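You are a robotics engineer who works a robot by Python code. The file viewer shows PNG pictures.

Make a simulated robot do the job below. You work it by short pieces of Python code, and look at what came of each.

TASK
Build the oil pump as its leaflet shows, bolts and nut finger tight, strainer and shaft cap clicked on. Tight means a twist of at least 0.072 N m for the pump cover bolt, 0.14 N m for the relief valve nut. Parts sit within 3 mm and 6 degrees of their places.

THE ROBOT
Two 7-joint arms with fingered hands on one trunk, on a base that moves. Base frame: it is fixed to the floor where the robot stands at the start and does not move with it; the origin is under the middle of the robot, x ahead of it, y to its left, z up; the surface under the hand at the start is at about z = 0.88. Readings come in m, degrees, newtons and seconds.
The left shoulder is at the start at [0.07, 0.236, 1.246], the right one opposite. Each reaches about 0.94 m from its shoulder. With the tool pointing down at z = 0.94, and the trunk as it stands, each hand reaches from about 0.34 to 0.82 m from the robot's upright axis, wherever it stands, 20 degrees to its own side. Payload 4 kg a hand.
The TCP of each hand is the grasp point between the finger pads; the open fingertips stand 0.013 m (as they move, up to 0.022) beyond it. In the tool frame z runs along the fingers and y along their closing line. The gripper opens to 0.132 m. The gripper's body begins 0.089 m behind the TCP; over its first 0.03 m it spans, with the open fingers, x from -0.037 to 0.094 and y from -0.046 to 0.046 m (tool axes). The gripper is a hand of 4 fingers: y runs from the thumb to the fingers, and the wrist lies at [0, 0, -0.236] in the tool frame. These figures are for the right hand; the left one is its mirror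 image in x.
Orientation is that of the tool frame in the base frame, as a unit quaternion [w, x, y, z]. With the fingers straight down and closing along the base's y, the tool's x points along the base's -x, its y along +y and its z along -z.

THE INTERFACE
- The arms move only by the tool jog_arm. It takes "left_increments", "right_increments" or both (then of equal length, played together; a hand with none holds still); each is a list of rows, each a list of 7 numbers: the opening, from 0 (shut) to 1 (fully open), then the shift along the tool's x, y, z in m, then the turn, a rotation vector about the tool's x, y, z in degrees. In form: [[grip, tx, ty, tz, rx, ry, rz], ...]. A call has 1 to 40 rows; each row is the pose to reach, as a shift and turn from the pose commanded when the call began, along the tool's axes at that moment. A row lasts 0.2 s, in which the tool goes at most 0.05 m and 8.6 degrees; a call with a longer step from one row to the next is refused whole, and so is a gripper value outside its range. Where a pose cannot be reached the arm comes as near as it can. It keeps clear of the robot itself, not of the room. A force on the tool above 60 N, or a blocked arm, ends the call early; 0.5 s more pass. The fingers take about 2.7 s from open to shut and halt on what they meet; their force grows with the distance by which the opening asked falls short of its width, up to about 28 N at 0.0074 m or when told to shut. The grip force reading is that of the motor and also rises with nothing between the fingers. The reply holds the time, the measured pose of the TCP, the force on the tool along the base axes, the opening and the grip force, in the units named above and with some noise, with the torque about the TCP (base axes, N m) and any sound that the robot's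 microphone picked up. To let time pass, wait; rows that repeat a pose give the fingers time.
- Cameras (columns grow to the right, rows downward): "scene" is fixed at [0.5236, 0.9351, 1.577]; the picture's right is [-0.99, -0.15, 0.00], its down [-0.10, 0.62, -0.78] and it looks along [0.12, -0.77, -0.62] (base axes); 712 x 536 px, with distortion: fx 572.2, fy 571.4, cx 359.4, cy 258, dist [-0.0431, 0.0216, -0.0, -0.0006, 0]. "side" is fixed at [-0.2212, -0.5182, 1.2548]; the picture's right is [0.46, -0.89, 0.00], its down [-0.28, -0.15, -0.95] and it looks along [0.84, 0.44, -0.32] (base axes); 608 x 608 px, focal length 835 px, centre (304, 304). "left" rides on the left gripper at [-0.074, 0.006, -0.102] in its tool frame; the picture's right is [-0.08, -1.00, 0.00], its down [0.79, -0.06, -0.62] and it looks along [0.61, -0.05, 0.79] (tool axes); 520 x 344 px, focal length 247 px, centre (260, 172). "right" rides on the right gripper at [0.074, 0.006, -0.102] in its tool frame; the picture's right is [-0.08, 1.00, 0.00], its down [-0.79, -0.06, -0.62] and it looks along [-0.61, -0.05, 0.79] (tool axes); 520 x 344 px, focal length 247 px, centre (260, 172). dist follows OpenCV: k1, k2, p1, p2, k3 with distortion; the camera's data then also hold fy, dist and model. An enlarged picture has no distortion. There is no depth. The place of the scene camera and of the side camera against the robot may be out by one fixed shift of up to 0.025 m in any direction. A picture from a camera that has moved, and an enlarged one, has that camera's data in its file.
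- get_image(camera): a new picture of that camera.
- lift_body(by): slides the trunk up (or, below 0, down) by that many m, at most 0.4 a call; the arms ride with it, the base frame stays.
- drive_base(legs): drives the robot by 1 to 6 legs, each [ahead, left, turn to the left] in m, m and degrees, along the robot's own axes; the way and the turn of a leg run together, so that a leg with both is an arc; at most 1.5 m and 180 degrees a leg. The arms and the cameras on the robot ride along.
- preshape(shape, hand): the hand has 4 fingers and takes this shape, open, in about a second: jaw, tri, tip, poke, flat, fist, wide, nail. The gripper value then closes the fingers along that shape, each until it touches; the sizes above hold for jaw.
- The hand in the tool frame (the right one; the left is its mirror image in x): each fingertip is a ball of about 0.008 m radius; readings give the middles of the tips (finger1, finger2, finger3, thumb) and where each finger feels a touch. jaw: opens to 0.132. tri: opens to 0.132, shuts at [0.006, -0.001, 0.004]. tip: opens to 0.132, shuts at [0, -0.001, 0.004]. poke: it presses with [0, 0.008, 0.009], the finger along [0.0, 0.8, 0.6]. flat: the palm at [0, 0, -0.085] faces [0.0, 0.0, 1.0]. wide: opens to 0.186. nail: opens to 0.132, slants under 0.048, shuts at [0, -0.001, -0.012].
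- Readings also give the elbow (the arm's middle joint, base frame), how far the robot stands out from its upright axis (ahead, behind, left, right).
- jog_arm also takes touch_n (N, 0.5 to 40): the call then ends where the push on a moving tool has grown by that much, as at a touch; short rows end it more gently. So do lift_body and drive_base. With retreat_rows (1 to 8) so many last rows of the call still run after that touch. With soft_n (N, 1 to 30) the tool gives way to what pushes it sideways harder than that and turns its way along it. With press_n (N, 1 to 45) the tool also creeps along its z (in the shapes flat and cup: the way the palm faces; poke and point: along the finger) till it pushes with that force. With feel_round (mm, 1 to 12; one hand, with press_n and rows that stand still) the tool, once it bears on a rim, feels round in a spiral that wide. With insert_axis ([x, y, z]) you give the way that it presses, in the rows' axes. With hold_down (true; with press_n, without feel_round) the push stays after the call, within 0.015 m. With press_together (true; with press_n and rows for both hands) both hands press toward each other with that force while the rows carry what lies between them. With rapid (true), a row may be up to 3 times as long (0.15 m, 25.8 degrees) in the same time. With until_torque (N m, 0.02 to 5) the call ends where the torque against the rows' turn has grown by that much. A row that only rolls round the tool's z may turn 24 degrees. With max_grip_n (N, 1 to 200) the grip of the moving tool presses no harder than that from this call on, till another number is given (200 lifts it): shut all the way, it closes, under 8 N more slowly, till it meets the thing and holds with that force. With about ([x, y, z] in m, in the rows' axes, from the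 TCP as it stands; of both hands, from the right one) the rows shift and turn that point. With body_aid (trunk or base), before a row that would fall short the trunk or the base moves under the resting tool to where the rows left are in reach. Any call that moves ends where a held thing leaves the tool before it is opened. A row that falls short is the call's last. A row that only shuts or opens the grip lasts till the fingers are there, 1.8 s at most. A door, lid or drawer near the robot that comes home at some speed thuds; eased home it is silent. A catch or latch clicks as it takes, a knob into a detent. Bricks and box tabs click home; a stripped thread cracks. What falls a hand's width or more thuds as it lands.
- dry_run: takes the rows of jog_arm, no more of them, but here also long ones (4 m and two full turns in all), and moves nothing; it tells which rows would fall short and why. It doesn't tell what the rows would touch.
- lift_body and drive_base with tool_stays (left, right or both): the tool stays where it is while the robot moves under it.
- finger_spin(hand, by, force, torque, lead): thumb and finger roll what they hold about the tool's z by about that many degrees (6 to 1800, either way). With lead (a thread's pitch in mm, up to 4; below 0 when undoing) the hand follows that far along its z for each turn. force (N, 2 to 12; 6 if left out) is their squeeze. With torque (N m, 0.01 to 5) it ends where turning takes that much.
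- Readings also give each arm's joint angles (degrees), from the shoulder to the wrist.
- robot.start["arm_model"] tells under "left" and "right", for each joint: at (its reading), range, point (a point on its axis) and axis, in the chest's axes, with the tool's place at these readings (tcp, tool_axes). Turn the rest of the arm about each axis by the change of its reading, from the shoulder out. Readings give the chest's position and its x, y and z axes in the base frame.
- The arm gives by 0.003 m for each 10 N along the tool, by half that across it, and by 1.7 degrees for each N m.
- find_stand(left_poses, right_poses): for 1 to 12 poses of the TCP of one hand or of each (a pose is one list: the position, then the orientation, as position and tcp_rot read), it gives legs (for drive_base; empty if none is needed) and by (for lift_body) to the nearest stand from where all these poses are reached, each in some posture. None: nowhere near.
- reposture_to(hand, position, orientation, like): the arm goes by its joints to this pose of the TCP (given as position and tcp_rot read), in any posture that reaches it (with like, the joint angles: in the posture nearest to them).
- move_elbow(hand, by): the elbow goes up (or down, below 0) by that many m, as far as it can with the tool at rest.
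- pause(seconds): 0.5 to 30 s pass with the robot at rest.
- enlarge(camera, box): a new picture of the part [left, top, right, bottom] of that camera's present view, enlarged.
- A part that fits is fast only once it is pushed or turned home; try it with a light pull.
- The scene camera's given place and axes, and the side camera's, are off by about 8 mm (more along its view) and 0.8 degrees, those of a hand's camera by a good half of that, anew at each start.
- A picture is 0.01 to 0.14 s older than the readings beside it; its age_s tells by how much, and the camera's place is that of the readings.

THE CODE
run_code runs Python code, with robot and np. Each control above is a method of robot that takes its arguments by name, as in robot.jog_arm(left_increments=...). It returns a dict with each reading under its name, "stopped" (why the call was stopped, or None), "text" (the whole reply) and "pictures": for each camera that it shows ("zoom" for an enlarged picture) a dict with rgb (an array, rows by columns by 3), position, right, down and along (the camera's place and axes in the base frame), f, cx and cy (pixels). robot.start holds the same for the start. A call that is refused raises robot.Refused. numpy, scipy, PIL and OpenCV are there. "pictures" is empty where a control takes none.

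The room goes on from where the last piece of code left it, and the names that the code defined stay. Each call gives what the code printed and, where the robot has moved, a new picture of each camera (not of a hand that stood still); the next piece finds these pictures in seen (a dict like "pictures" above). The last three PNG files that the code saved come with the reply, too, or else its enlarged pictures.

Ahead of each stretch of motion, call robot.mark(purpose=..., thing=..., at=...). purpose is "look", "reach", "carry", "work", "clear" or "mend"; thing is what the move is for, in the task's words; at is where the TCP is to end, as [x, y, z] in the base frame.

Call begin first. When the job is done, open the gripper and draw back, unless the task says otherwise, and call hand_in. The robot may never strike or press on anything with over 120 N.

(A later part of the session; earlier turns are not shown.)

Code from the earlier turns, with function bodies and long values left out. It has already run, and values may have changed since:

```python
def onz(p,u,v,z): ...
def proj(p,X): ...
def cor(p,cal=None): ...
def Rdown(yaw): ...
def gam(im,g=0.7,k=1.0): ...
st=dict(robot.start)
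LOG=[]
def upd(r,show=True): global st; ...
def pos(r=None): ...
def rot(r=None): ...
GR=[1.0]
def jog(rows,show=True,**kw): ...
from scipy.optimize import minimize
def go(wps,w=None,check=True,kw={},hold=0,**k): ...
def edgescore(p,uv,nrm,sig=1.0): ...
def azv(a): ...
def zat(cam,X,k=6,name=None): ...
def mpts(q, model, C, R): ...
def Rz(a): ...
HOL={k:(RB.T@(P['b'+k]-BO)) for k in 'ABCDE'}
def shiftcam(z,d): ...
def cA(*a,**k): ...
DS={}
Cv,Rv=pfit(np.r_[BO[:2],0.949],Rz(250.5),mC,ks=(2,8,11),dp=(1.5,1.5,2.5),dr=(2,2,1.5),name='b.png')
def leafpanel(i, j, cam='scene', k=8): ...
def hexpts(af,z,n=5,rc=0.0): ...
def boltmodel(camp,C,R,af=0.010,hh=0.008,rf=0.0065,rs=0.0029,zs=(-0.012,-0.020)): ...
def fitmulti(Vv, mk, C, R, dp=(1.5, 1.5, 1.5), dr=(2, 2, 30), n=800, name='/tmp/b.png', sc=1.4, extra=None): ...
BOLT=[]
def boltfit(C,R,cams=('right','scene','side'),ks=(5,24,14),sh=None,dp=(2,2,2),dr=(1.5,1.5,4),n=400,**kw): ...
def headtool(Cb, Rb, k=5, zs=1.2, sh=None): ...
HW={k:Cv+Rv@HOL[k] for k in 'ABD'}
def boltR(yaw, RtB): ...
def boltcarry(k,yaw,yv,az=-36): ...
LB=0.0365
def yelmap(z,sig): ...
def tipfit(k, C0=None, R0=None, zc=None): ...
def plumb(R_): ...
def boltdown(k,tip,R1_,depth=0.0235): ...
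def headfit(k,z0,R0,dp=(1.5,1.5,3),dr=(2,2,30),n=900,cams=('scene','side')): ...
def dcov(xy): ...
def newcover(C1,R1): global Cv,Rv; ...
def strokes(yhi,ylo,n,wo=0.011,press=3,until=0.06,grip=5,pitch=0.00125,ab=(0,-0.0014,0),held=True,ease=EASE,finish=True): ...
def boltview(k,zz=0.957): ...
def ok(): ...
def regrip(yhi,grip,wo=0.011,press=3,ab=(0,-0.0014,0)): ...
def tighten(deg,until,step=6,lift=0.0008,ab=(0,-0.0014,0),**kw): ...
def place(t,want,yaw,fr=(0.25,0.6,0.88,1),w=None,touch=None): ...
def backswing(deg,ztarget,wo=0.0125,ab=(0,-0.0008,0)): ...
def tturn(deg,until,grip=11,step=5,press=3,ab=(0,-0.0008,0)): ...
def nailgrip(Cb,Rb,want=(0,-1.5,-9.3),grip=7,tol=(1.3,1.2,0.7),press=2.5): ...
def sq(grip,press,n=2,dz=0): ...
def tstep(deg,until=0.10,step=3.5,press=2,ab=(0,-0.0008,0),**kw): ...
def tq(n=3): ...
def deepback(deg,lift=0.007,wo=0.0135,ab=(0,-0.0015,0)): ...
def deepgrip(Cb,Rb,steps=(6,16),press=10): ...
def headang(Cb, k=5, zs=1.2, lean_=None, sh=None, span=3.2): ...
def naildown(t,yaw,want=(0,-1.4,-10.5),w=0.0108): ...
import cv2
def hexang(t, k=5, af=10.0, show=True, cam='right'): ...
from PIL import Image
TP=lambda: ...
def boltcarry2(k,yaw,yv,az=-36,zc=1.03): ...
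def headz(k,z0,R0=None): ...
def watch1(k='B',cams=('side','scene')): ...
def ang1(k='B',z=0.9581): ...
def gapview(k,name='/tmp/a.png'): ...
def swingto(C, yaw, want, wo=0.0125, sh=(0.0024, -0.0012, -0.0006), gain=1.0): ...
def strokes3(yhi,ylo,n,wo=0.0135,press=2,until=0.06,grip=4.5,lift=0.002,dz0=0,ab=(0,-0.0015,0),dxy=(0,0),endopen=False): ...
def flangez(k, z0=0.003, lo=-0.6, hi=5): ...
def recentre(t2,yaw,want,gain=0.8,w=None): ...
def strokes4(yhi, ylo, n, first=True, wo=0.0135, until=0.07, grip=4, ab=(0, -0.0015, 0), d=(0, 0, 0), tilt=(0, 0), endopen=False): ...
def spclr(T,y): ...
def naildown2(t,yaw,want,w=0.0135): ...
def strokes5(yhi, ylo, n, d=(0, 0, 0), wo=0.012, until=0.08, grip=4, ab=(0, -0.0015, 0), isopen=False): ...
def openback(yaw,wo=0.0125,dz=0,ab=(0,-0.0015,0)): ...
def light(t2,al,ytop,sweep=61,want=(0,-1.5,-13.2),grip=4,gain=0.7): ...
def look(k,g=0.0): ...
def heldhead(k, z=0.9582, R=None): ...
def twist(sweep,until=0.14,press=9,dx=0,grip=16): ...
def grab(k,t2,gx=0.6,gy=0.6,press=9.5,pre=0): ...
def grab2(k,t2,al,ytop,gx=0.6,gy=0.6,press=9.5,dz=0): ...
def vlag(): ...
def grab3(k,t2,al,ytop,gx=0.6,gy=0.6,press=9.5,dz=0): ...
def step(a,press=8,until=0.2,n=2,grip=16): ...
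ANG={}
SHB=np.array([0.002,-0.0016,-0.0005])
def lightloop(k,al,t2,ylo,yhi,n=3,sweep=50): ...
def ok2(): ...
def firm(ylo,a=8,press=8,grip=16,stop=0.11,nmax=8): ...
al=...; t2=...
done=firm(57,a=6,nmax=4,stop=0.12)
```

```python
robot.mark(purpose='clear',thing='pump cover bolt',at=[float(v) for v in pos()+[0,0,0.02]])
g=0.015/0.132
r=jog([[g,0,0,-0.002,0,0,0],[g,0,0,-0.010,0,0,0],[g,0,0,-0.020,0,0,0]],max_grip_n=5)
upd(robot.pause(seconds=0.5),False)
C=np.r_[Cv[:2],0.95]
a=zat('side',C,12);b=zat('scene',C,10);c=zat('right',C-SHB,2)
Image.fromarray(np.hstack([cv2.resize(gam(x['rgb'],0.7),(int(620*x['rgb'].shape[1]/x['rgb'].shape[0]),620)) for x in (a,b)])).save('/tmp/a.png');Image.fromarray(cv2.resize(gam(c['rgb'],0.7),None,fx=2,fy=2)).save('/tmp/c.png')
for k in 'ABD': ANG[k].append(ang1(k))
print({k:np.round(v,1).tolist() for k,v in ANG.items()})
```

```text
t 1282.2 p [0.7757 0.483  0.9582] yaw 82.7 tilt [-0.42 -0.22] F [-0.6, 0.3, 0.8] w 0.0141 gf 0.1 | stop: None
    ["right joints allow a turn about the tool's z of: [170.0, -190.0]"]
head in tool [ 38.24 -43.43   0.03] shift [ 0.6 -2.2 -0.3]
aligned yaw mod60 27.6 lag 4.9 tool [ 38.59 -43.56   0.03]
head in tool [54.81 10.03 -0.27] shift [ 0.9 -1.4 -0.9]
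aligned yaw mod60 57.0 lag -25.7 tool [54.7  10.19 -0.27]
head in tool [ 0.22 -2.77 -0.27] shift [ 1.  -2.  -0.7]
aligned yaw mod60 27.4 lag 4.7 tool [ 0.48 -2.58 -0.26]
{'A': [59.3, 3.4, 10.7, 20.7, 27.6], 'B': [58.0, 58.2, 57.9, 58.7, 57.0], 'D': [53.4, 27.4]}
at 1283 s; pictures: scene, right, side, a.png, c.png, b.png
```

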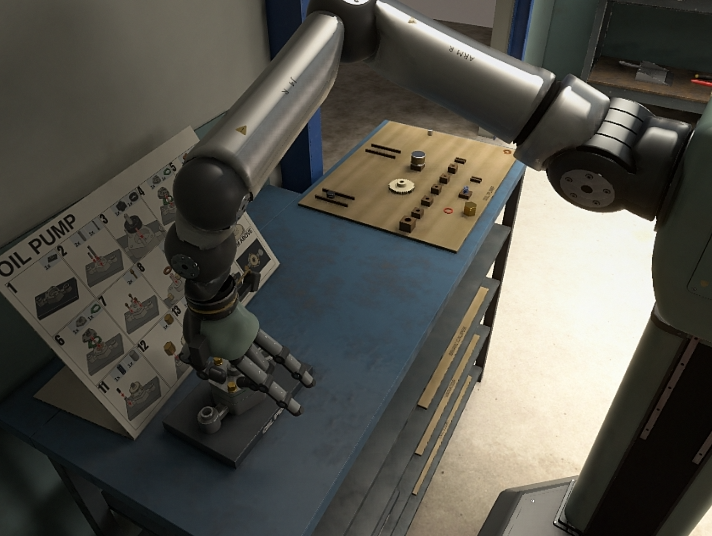

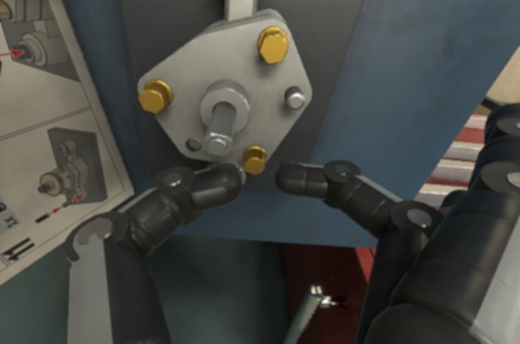

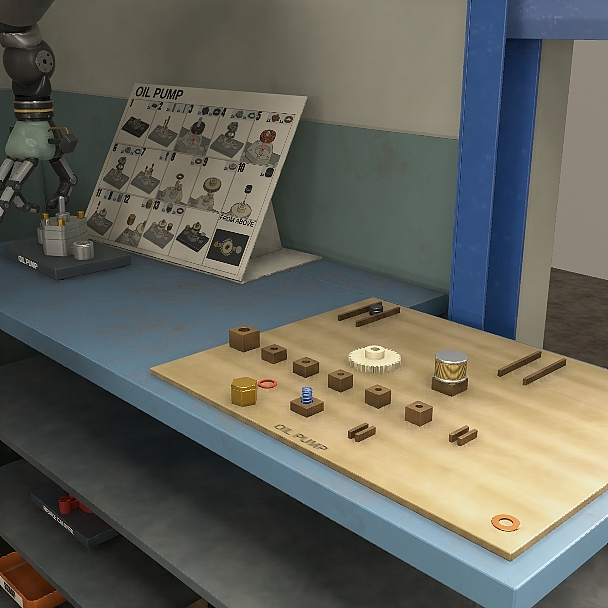

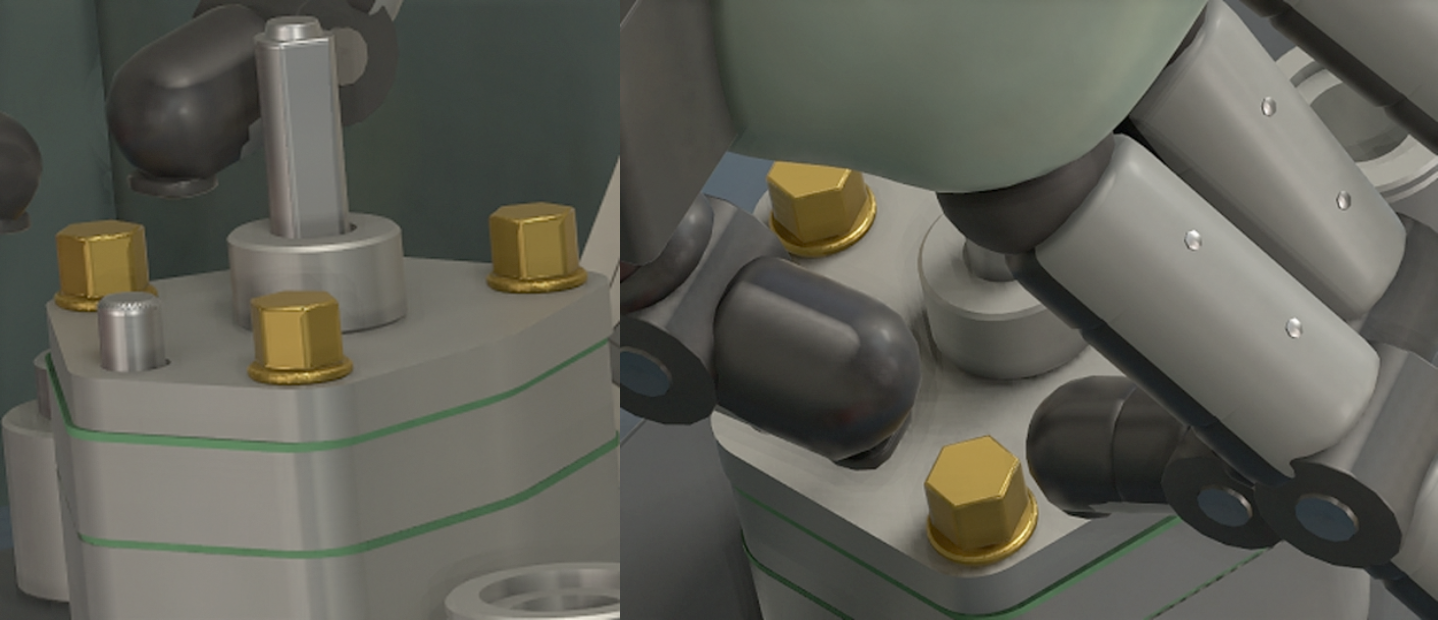

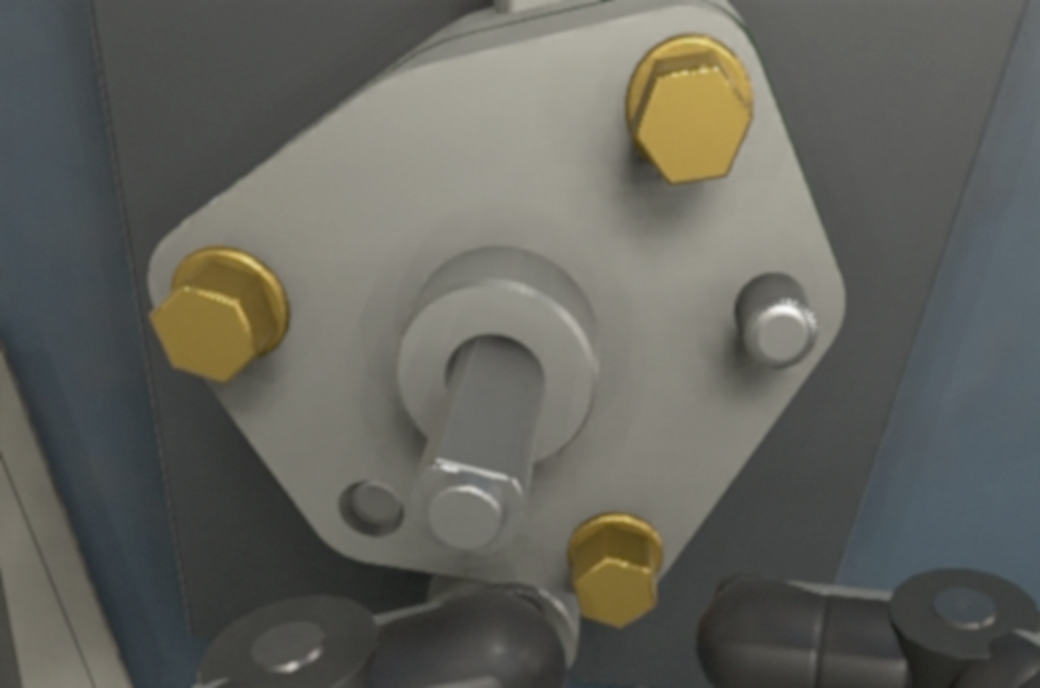

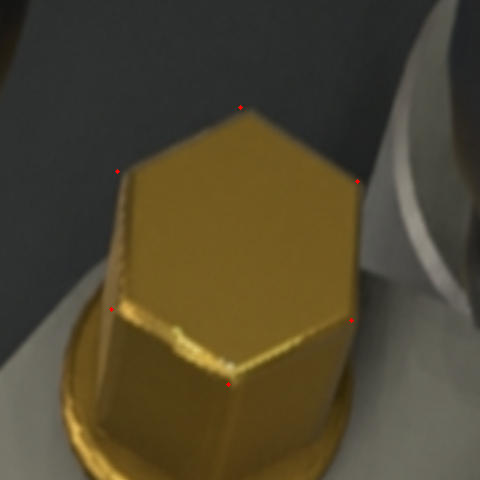

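```python
XC0=Cv+Rv@HOL['C'];print(XC0,Cv,Cv+Rv@HOL['E'])
X=np.r_[XC0[:2],0.958]
zs=shiftcam(zat('side',X,40),DS['side']);zr=zat('right',X-SHB,6);zr2=zat('right',np.r_[(Cv+Rv@HOL['E'])[:2],0.9475]-SHB,6)
ims=[]
for z in (zs,zr,zr2):
    im=gam(z['rgb'],0.7);ims.append(cv2.resize(im,None,fx=600/im.shape[0],fy=600/im.shape[0]));print(im.shape)
Image.fromarray(np.hstack(ims[:2])).save('/tmp/a.png');Image.fromarray(ims[2]).save('/tmp/c.png')
```

```text
[0.7532 0.4517 0.9487] [0.7842 0.4486 0.9486] [0.8084 0.4672 0.9486]
(608, 608, 3)
(344, 520, 3)
(344, 520, 3)
at 1283 s; pictures: a.png, c.png
```

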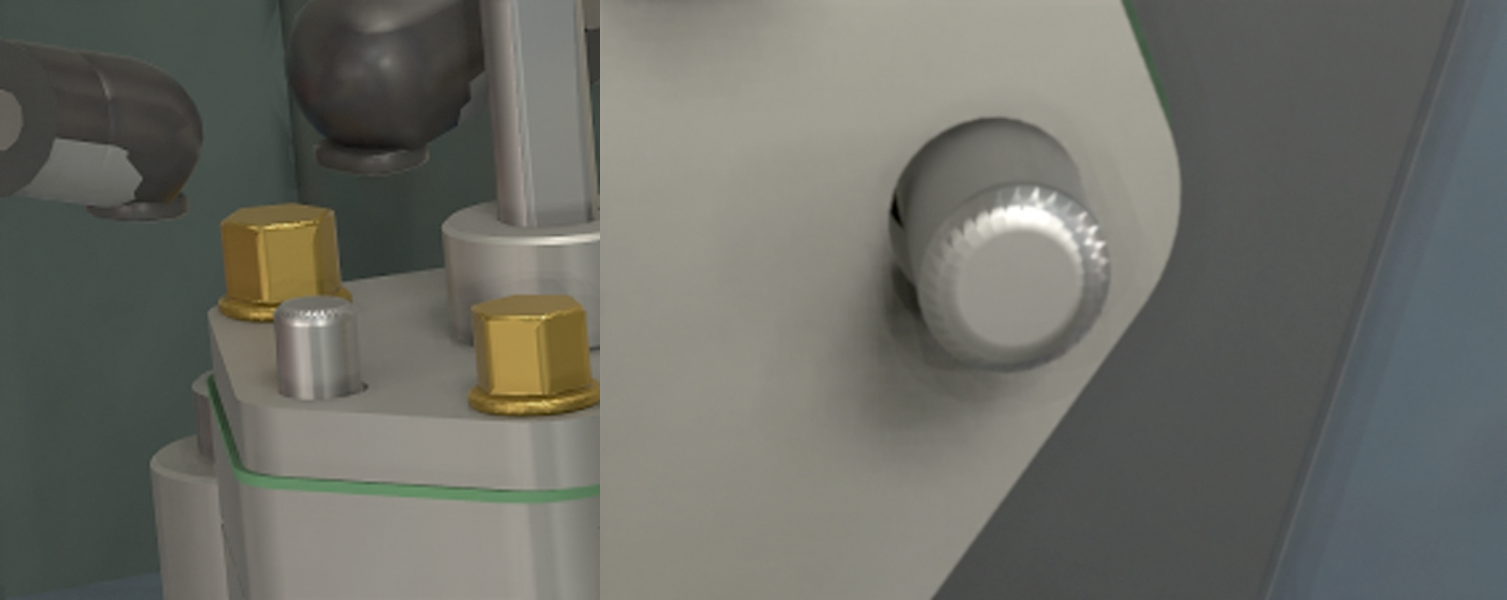

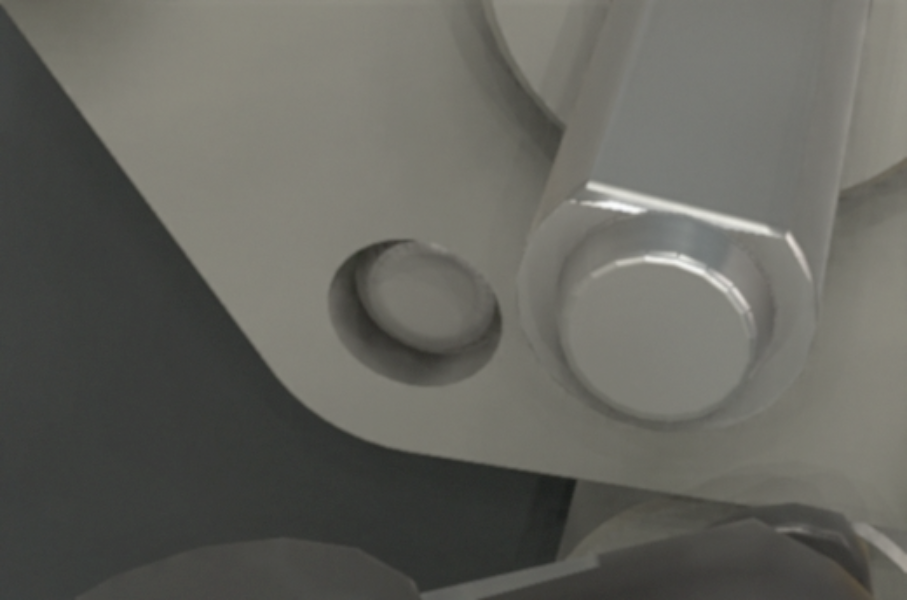

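```python
print(BOLT if not isinstance(BOLT,np.ndarray) else BOLT.shape, LB)
for k in 'ABD':
    flangez(k,lo=-1.5,hi=1.2)
ims=[]
for k in 'ABD':
    z=shiftcam(zat('side',np.r_[HW[k][:2],0.953],40),DS['side']);im=gam(z['rgb'],0.7)[180:430,180:430];ims.append(cv2.resize(im,None,fx=2.4,fy=2.4,interpolation=cv2.INTER_CUBIC))
Image.fromarray(np.hstack(ims)).save('/tmp/a.png')
```

```text
[(array([ 0.5283, -0.1668,  0.9256]), array([[ 0.9721, -0.2343,  0.0084],
       [ 0.2343,  0.9722,  0.005 ],
       [-0.0094, -0.0029,  1.    ]])), (array([ 0.5109, -0.2166,  0.9256]), array([[ 0.9781, -0.2075,  0.0153],
       [ 0.2075,  0.9782,  0.0061],
       [-0.0163, -0.0028,  0.9999]])), (array([ 0.4937, -0.2664,  0.9257]), array([[ 0.9647, -0.2632,  0.0071],
       [ 0.2632,  0.9647,  0.0055],
       [-0.0083, -0.0034,  1.    ]]))] 0.0365
gap A -0.1 side 0.5 score -0.157
gap B -0.1 side 0.7 score -0.161
gap D -0.2 side 0.5 score -0.075
at 1283 s; pictures: a.png
```

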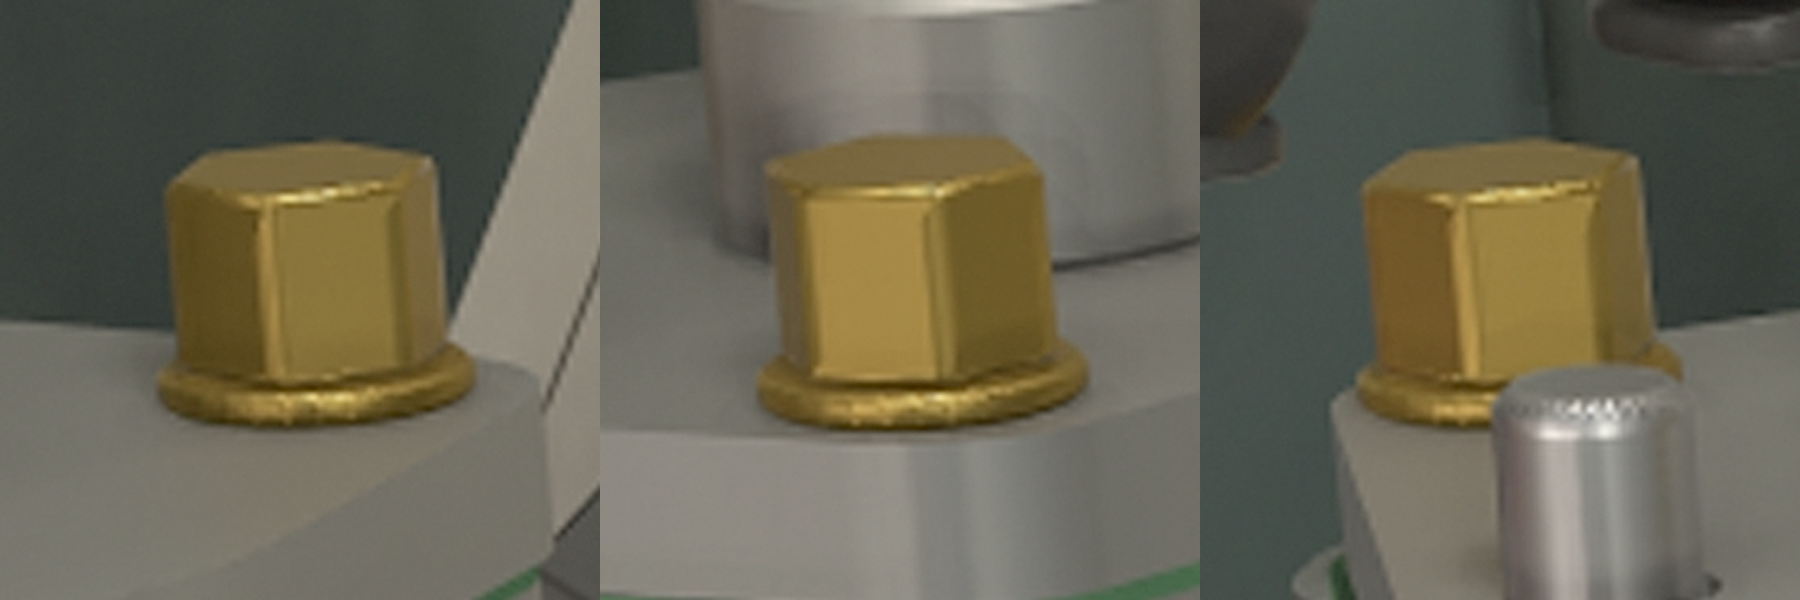

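```python
import collections,re
keys=collections.Counter(k for r in LOG for k in r);print(keys)
for r in LOG:
    t=r.get('text','')
    if re.search('sound|heard|click|crack|thud|micro',t,re.I): print(r.get('time_s'),[l for l in t.split('\n') if re.search('sound|heard|click|crack|thud|micro',l,re.I)])
print(LOG[-1]['text'])
```

```text
Counter({'stopped': 547, 'text': 547, 'time_s': 547, 'left_position': 547, 'left_tcp_rot': 547, 'left_ft_force': 547, 'left_ft_torque': 547, 'left_grip_width': 547, 'left_grip_force': 547, 'left_shape': 547, 'left_fingertips': 547, 'left_joint angles': 547, 'left_elbow': 547, 'right_position': 547, 'right_tcp_rot': 547, 'right_ft_force': 547, 'right_ft_torque': 547, 'right_grip_width': 547, 'right_grip_force': 547, 'right_shape': 547, 'right_fingertips': 547, 'right_joint angles': 547, 'right_elbow': 547, 'trunk travel left (down, up)': 547, 'robot x, y, heading': 547, 'stands out': 547, 'chest position': 547, 'chest axes': 547, "right joints allow a turn about the tool's z of": 442, 'right_touch': 247, 'left_mean force': 139, 'right_mean force': 139, 'stopped in row 8 (right hand)': 5, 'stopped in row 6 (right hand)': 5, 'stopped in row 9 (right hand)': 5, 'stopped in row 10 (right hand)': 4, 'stopped in row 7 (right hand)': 4, 'stopped in row 3 (right hand)': 4, 'stopped in row 2 (right hand)': 4, 'stopped in row 5 (right hand)': 3, 'stopped in row 16 (right hand)': 3, 'stopped in row 13 (right hand)': 2, 'stopped in row 1 (right hand)': 2, 'fingers rolled': 2, 'strokes': 2, 'stopped in row 17 (right hand)': 1, 'stopped in row 12 (right hand)': 1, 'stopped in row 4 (right hand)': 1, 'stopped in row 15 (right hand)': 1, 'right_still pressing with': 1, 'stopped in row 14 (right hand)': 1})
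time_s: 1282.7
left_position: [0.1054, 0.8211, 1.1565]
left_tcp_rot: [0.0, -0.534, 0.846, 0.0]
left_ft_force: [-0.3, -0.8, -1.1]
left_mean force: [-0.03, 0.08, 0.03]
left_ft_torque: [-0.04, 0.02, -0.01]
left_grip_width: 0.132
left_grip_force: 0.0
left_shape: jaw
left_fingertips: [[-0.0229, 0.0738, 0.005], [0.0, 0.0734, 0.0049], [0.0223, 0.074, 0.0042], [-0.0006, -0.0767, 0.0038]]
left_joint angles: [139.8, 38.7, -112.6, 116.0, -83.5, 38.3, -108.1]
left_elbow: [-0.187, 0.7603, 1.4609]
right_position: [0.7753, 0.4828, 0.9585]
right_tcp_rot: [-0.003, -0.661, 0.751, 0.001]
right_ft_force: [0.1, -0.2, -0.8]
right_mean force: [0.25, 0.1, 0.31]
right_ft_torque: [0.03, -0.03, -0.01]
right_grip_width: 0.0147
right_grip_force: 0.1
right_shape: nail
right_fingertips: [[0.0228, 0.1028, -0.0129], [-0.0005, 0.0151, -0.0103], [-0.0234, 0.1025, -0.0121], [-0.0005, -0.0164, -0.0125]]
right_joint angles: [-22.4, 115.3, 2.2, 99.0, -64.5, 19.9, 0.8]
right_elbow: [0.6481, 0.2397, 1.3703]
trunk travel left (down, up): [-0.727, 0.213]
robot x, y, heading: [0.0846, 0.3343, 64.4]
stands out: [0.545, 0.288, 0.505, 0.63]
chest position: [0.0894, 0.3393, 1.2486]
chest axes: [[0.4313, 0.9022, -0.0027], [-0.9022, 0.4313, 0.001], [0.002, 0.002, 1.0]]
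at 1283 s; pictures: none, as the robot has not moved
```

```python
sc=600/344
XC=onz(cor(zr),(1019-600)/sc,283/sc,0.9579);print(XC)
yw=50;R1=Rdown(yw);w=0.075
tg=XC+azv(yw+90)*(w/2+0.0095);tg[2]=0.9785;print(tg)
robot.mark(purpose='mend',thing='dowel',at=[float(tg[0]),float(tg[1]),0.961])
p=pos()
r=go([p+[-0.004,0.002,0.022],np.r_[0.74,0.488,0.986],tg],w=w,yaw=yw,R1=R1,rspan=(0.15,0.8),gspan=(0.35,0.95),rnd=0.015,vmax=0.011,acc=0.005,hold=2)
print(TP())
X=np.r_[XC0[:2],0.963]
zs=shiftcam(zat('side',X,14),DS['side']);zr=zat('right',XC+[0,0,0.004],4)
Image.fromarray(np.hstack([cv2.resize(gam(z['rgb'],0.7),None,fx=600/z['rgb'].shape[0],fy=600/z['rgb'].shape[0]) for z in (zs,zr)])).save('/tmp/a.png')
```

```text
[0.7525 0.4526 0.9579]
[0.7165 0.4828 0.9785]
t 1285.4 p [0.7186 0.4824 0.9788] yaw 49.9 tilt [-0.47 -0.35] F [0.9, 0.2, -0.1] w 0.0912 gf 0.0 | stop: None
    ['left_mean force: [-0.06, -0.36, 0.1]', 'right_mean force: [0.0, -0.02, -0.2]', "right joints allow a turn about the tool's z of: [130.0, -230.0]"]
[[0.1, 44.2, 3.7], [-0.5, -46.3, 2.6]]
at 1286 s; pictures: scene, right, side, a.png
```

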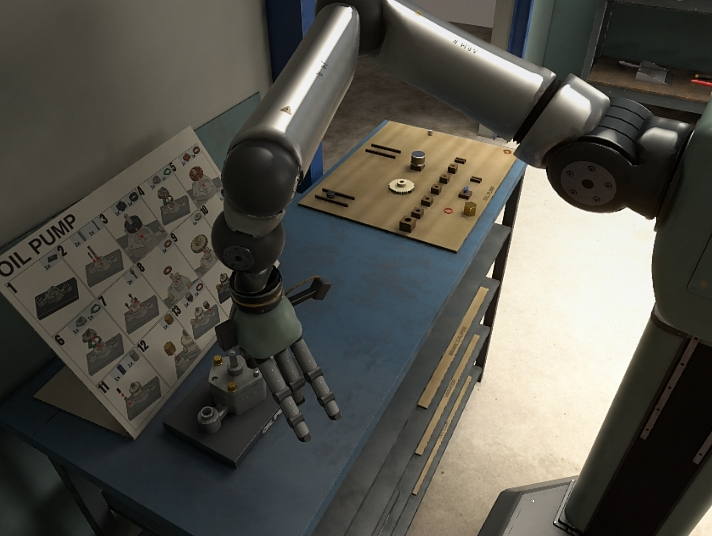

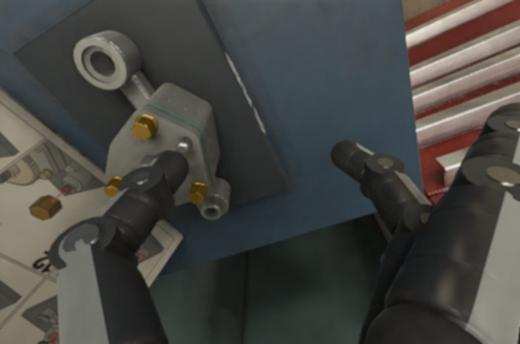

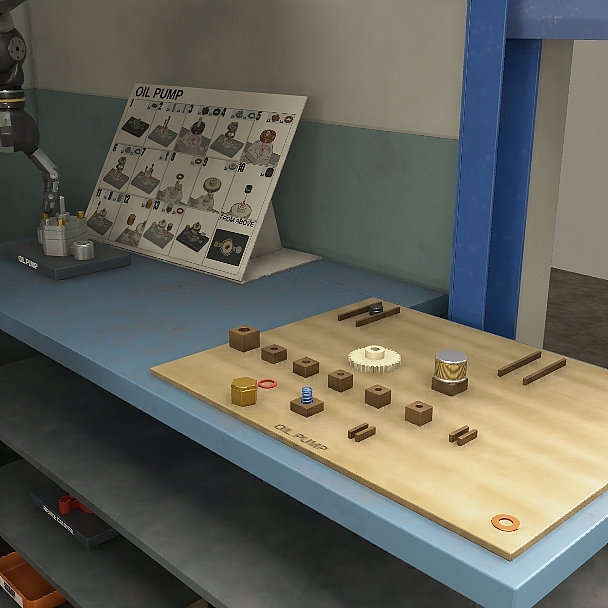

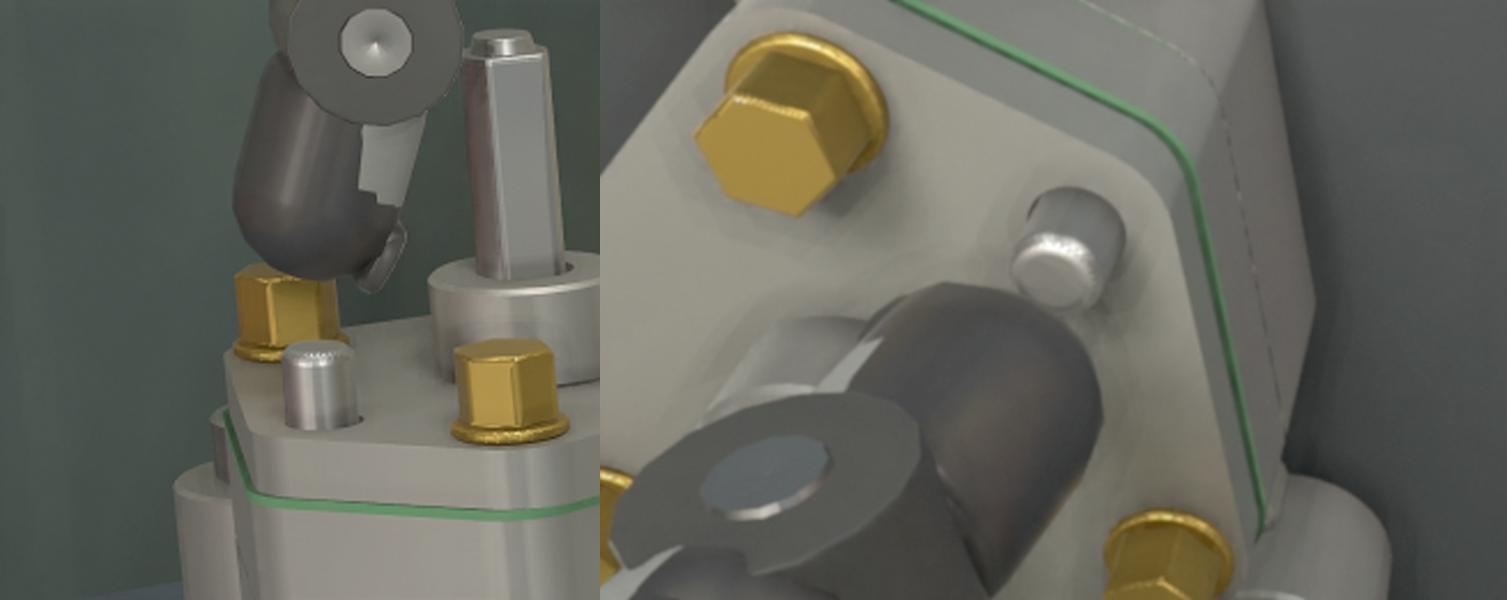

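```python
XC=onz(cor(zr),(1053-600)/sc,277/sc,0.9579);t=rot().T@(XC-pos());print(XC,t*1e3)
dx=float(t[0]+0.0005);dy=float((t[1]+0.0526+0.0057)/2) ;print(dx,dy,t[1]+0.0526)
g=GR[0]
r=jog([[g,dx*0.7,dy*0.7,0.002,0,0,0],[g,dx,dy,0.004,0,0,0],[g,dx,dy,0.0045,0,0,0]])
def dview(name='/tmp/a.png'):
    zs=shiftcam(zat('side',np.r_[XC0[:2],0.955],25),DS['side']);zr=zat('right',XC-[0,0,0.003],5)
    Image.fromarray(np.hstack([cv2.resize(gam(z['rgb'],0.7),None,fx=600/z['rgb'].shape[0],fy=600/z['rgb'].shape[0]) for z in (zs,zr)])).save(name)
dview()
```

```text
[0.7535 0.452  0.9579] [  0.6362 -46.3203  20.796 ]
0.0011362389910307771 0.005989842191428165 0.006279684382856331
t 1286.5 p [0.7112 0.485  0.9752] yaw 49.9 tilt [-0.47 -0.35] F [-0.6, -0.1, -0.4] w 0.0762 gf 0.1 | stop: None
    ["right joints allow a turn about the tool's z of: [130.0, -230.0]"]
at 1287 s; pictures: scene, right, side, a.png
```

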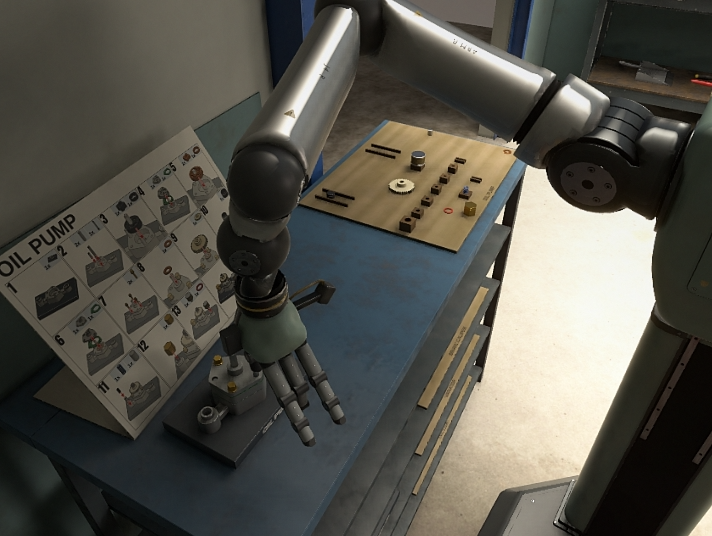

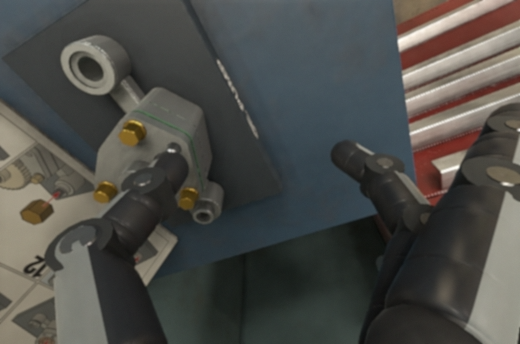

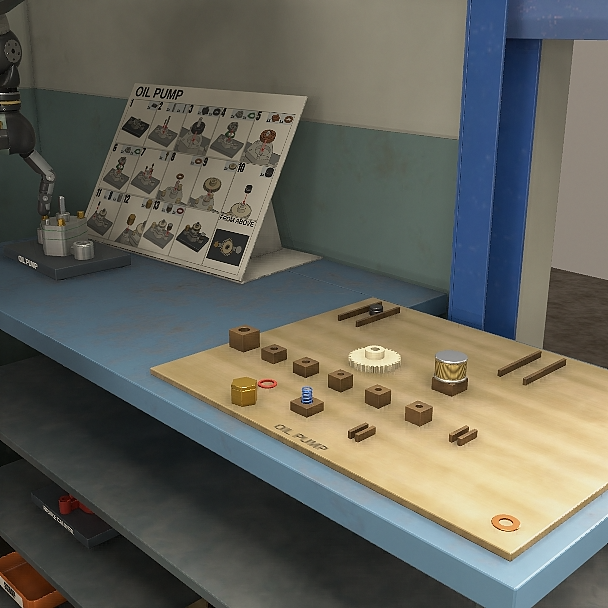

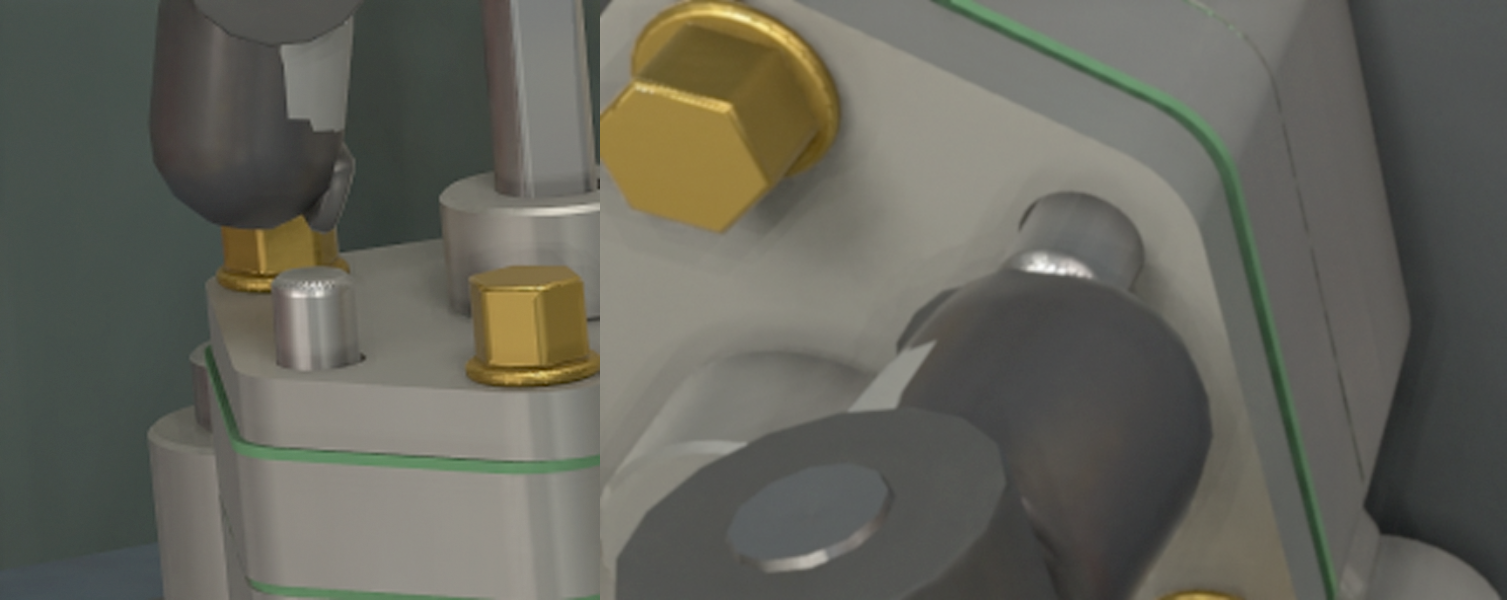

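```python
g=GR[0];z0=pos()[2]
r=jog([[g,0,0,float(z),0,0,0] for z in (0.003,0.006,0.009,0.012,0.015,0.018)],touch_n=14)
print((z0-pos()[2])*1e3,TP(),st['right_ft_torque']);dview()
```

```text
t 1288.6 p [0.7129 0.4842 0.9614] yaw 49.9 tilt [ 0.29 -0.62] F [-0.9, -0.1, 5.8] w 0.0761 gf 0.1 | stop: stopped in row 6 (right hand): the force on the tool changed by as much as was asked; the commanded pose now lies on the row's line, as far along as the tool got
    ["right joints allow a turn about the tool's z of: [130.0, -230.0]", "stopped in row 6 (right hand): the force on the tool changed by as much as was asked; the commanded pose now lies on the row's line, as far along as the tool got"]
13.799999999999923 [[-0.4, 46.0, 5.8], [-0.1, -46.7, 4.6]] [-0.2, -0.22, 0.02]
at 1289 s; pictures: scene, right, side, a.png
```

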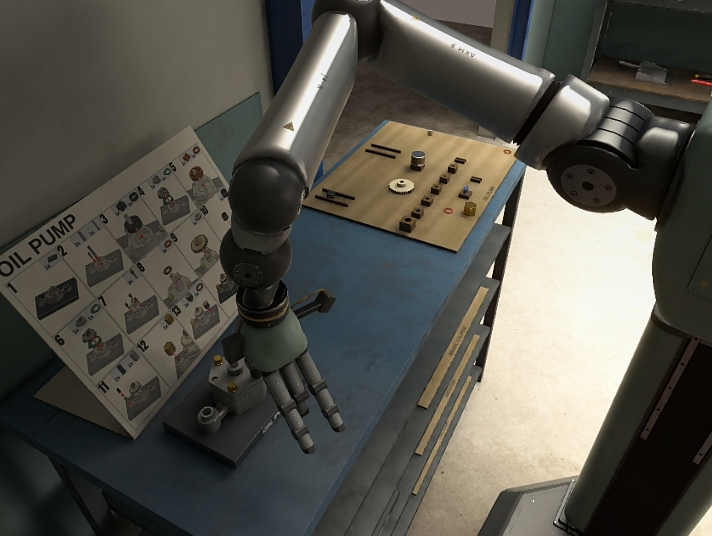

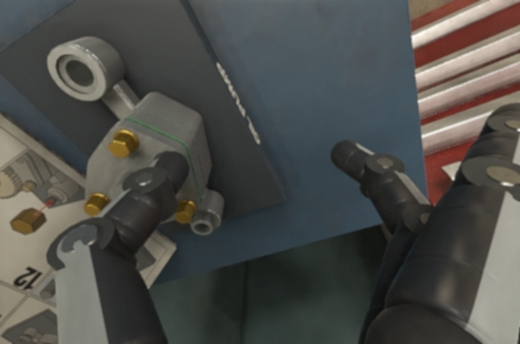

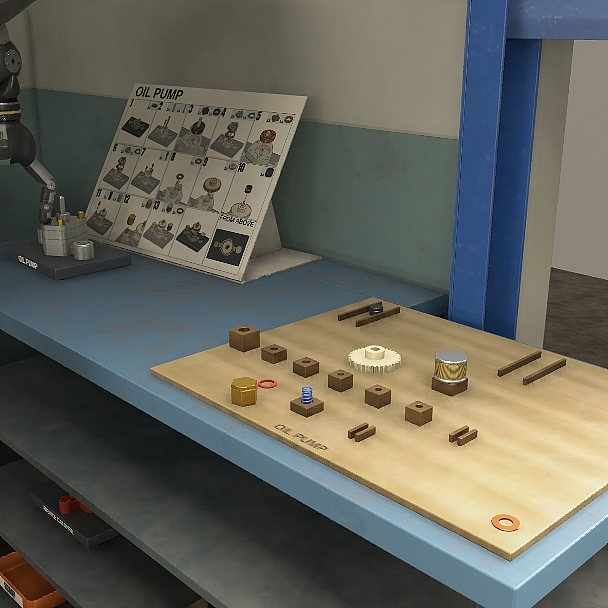

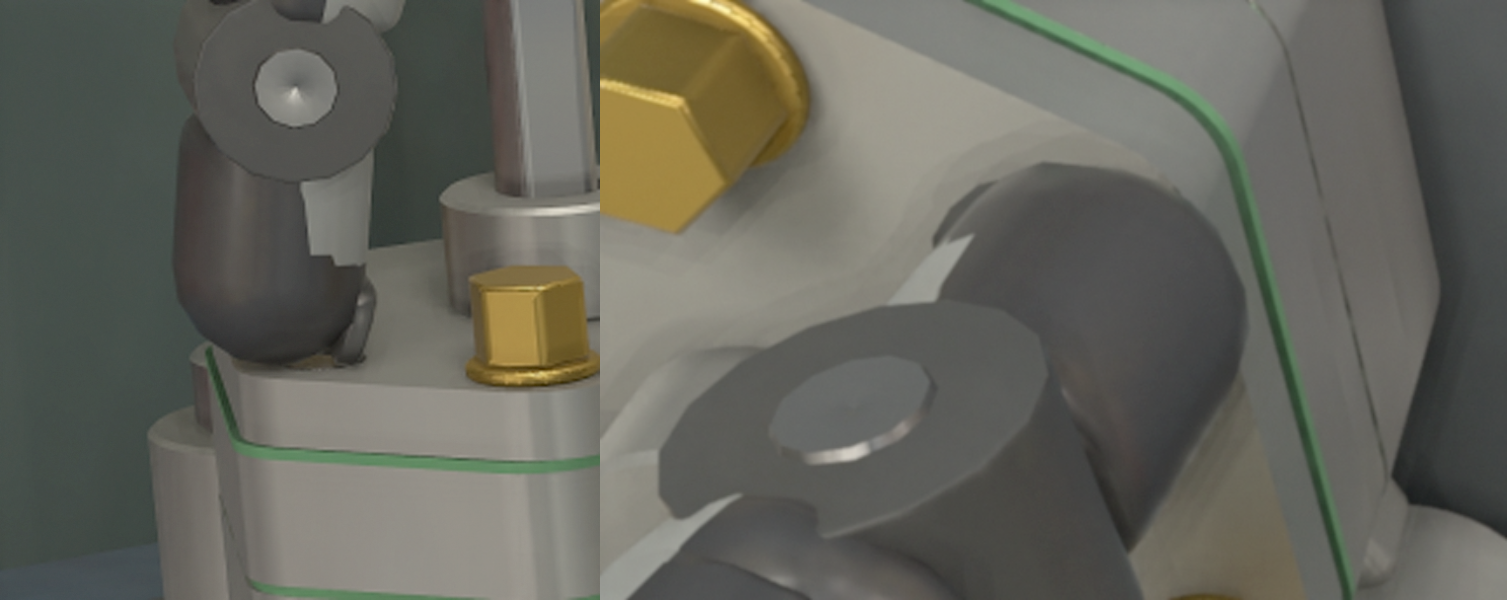

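```python
robot.mark(purpose='clear',thing='dowel',at=[float(v) for v in pos()+[0,0,0.018]])
g=GR[0]
r=jog([[g,0,0,-z,0,0,0] for z in (0.004,0.012,0.018)])
upd(robot.pause(seconds=0.5),False)
def dowelz(k,show=True,name='/tmp/c.png'):
    # depth of a dowel's top under the cover's face, from the hand camera
    Xh=Cv+Rv@HOL[k]-SHB;z=zat('right',Xh,6);q=cor(z)
    def f(x,r,zz,sig): return -edgescore(z,*mpts(q,[cA(r,0,(0,0),28)],Xh+np.r_[x[:2],zz]*1e-3,np.eye(3)),sig).mean()
    g=np.arange(-3,3.1,0.3);c=min(([i,j] for i in g for j in g),key=lambda x:f(np.array(x),0.0044,0,2.5))
    h=minimize(f,c,args=(0.0044,0,1.5),method='Nelder-Mead',options=dict(initial_simplex=np.array(c)+np.vstack([np.zeros(2),0.2*np.eye(2)]))).x
    im=cv2.resize(gam(z['rgb'],0.6),None,fx=2,fy=2)
    for r_,zz,col in ((0.0044,0,(255,0,0)),(0.0028,0,(0,255,0)),(0.0028,-2.2,(0,0,255))):
        a=np.linspace(0,2*np.pi,16,endpoint=False);Pn=Xh+np.r_[h,zz]*1e-3+np.c_[np.cos(a),np.sin(a),0*a]*r_
        for u,v in proj(q,Pn)*2-0.5: cv2.circle(im,(int(round(u)),int(round(v))),1,col,-1)
    u,v=(proj(q,Xh+np.r_[h,0]*1e-3)*2).astype(int);im=im[max(0,v-170):v+170,max(0,u-170):u+170];im=cv2.resize(im,(600,600));Image.fromarray(im).save(name);return im
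dview();dowelz('C');
```

```text
t 1289.5 p [0.7136 0.4857 0.9776] yaw 50.1 tilt [-0.31 -0.15] F [-0.2, 0.7, 0.0] w 0.0762 gf 0.2 | stop: None
    ["right joints allow a turn about the tool's z of: [130.0, -230.0]"]
at 1290 s; pictures: scene, right, side, a.png, c.png
```

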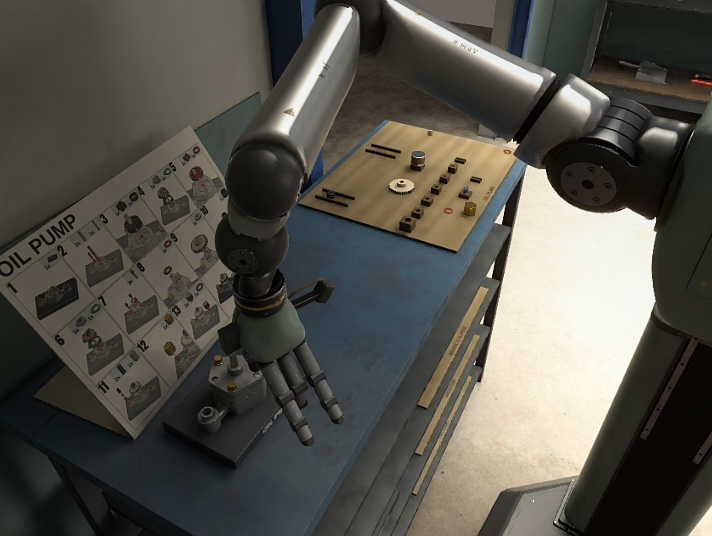

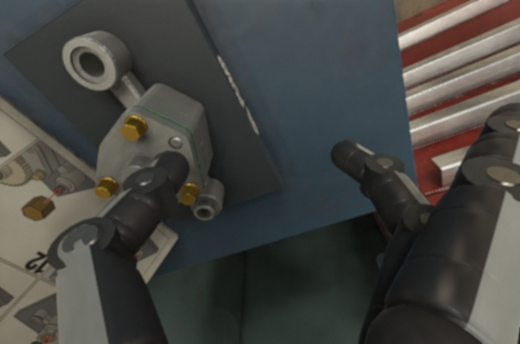

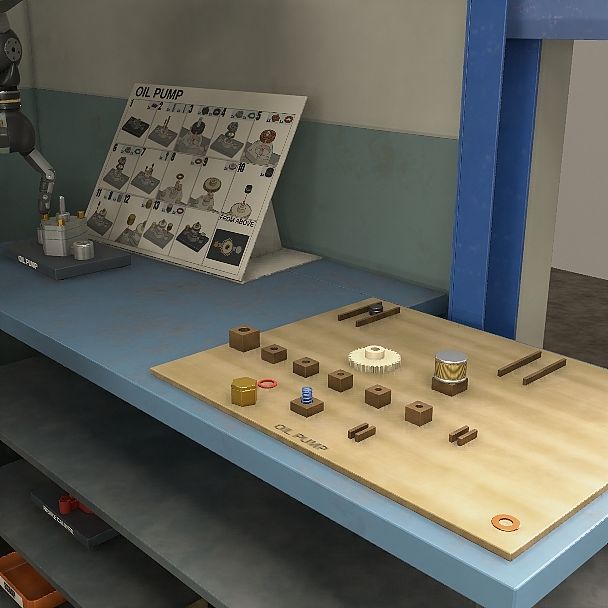

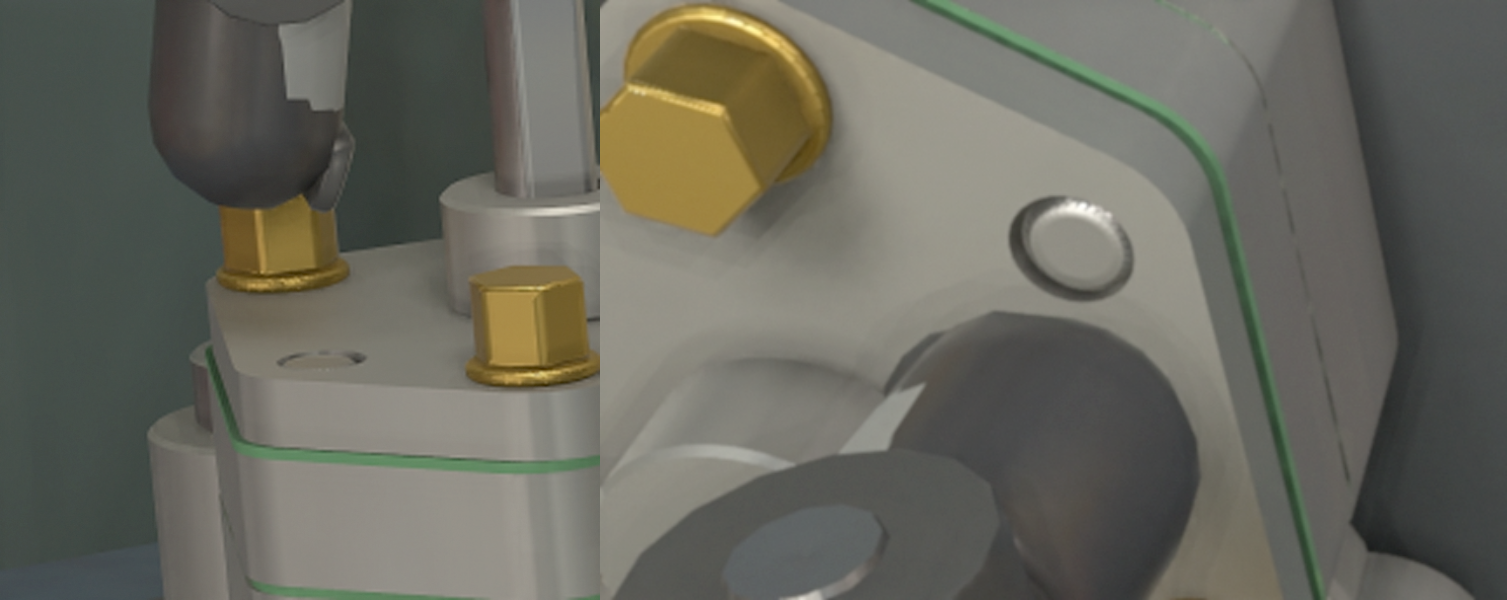

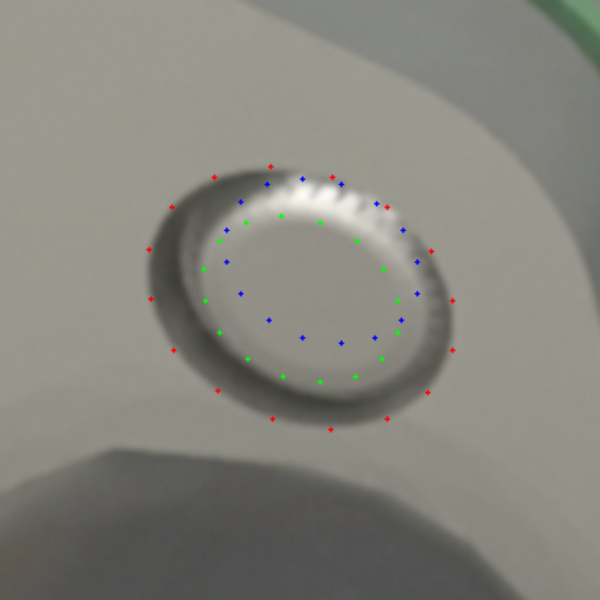

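```python
def headat(k,z=0.9581):
    t1=headtool(np.r_[HW[k][:2],z],Rz(40));al,t2=hexang(t1);return al,pos()+rot()@t2
al,XB=headat('B');print(XB)
ys=al if al>30 else al+60
R1=Rdown(ys);tg=XB-R1@np.array([0,-1.5,0])*1e-3;tg[2]=0.9625
robot.mark(purpose='reach',thing='pump cover bolt',at=[float(tg[0]),float(tg[1]),0.945])
p=pos()
r=go([np.r_[(p[:2]+tg[:2])/2+[-0.002,-0.002],0.984],np.r_[tg[:2],0.980],tg],w=0.0145,yaw=ys,R1=R1,rspan=(0,0.7),gspan=(0,0.55),rnd=0.012,vmax=0.010,acc=0.005,hold=2)
upd(robot.pause(seconds=0.5),False)
KK='B';al,t2=look('B',0)
```

```text
head in tool [ 15.13 -70.93  18.17] shift [ 1.  -0.2 -0.8]
aligned yaw mod60 57.0 lag 7.0 tool [ 14.98 -71.24  18.17]
[0.7587 0.4284 0.9589]
t 1292.9 p [0.7573 0.4272 0.9626] yaw 56.7 tilt [-0.31  0.09] F [0.0, -0.1, 0.7] w 0.0149 gf 0.1 | stop: None
    ['left_mean force: [0.31, -0.05, 0.42]', 'right_mean force: [0.15, 0.25, -0.36]', "right joints allow a turn about the tool's z of: [150.0, -210.0]"]
head in tool [-2.41 -1.63  3.54] shift [-0.5 -0.1 -0.7] aligned yaw mod60 55.0 lag -1.7 score 0.33
aligned yaw mod60 57.5 lag 0.8 tool [-2.31 -1.53  3.54]
at 1293 s; pictures: scene, right, side, b.png
```

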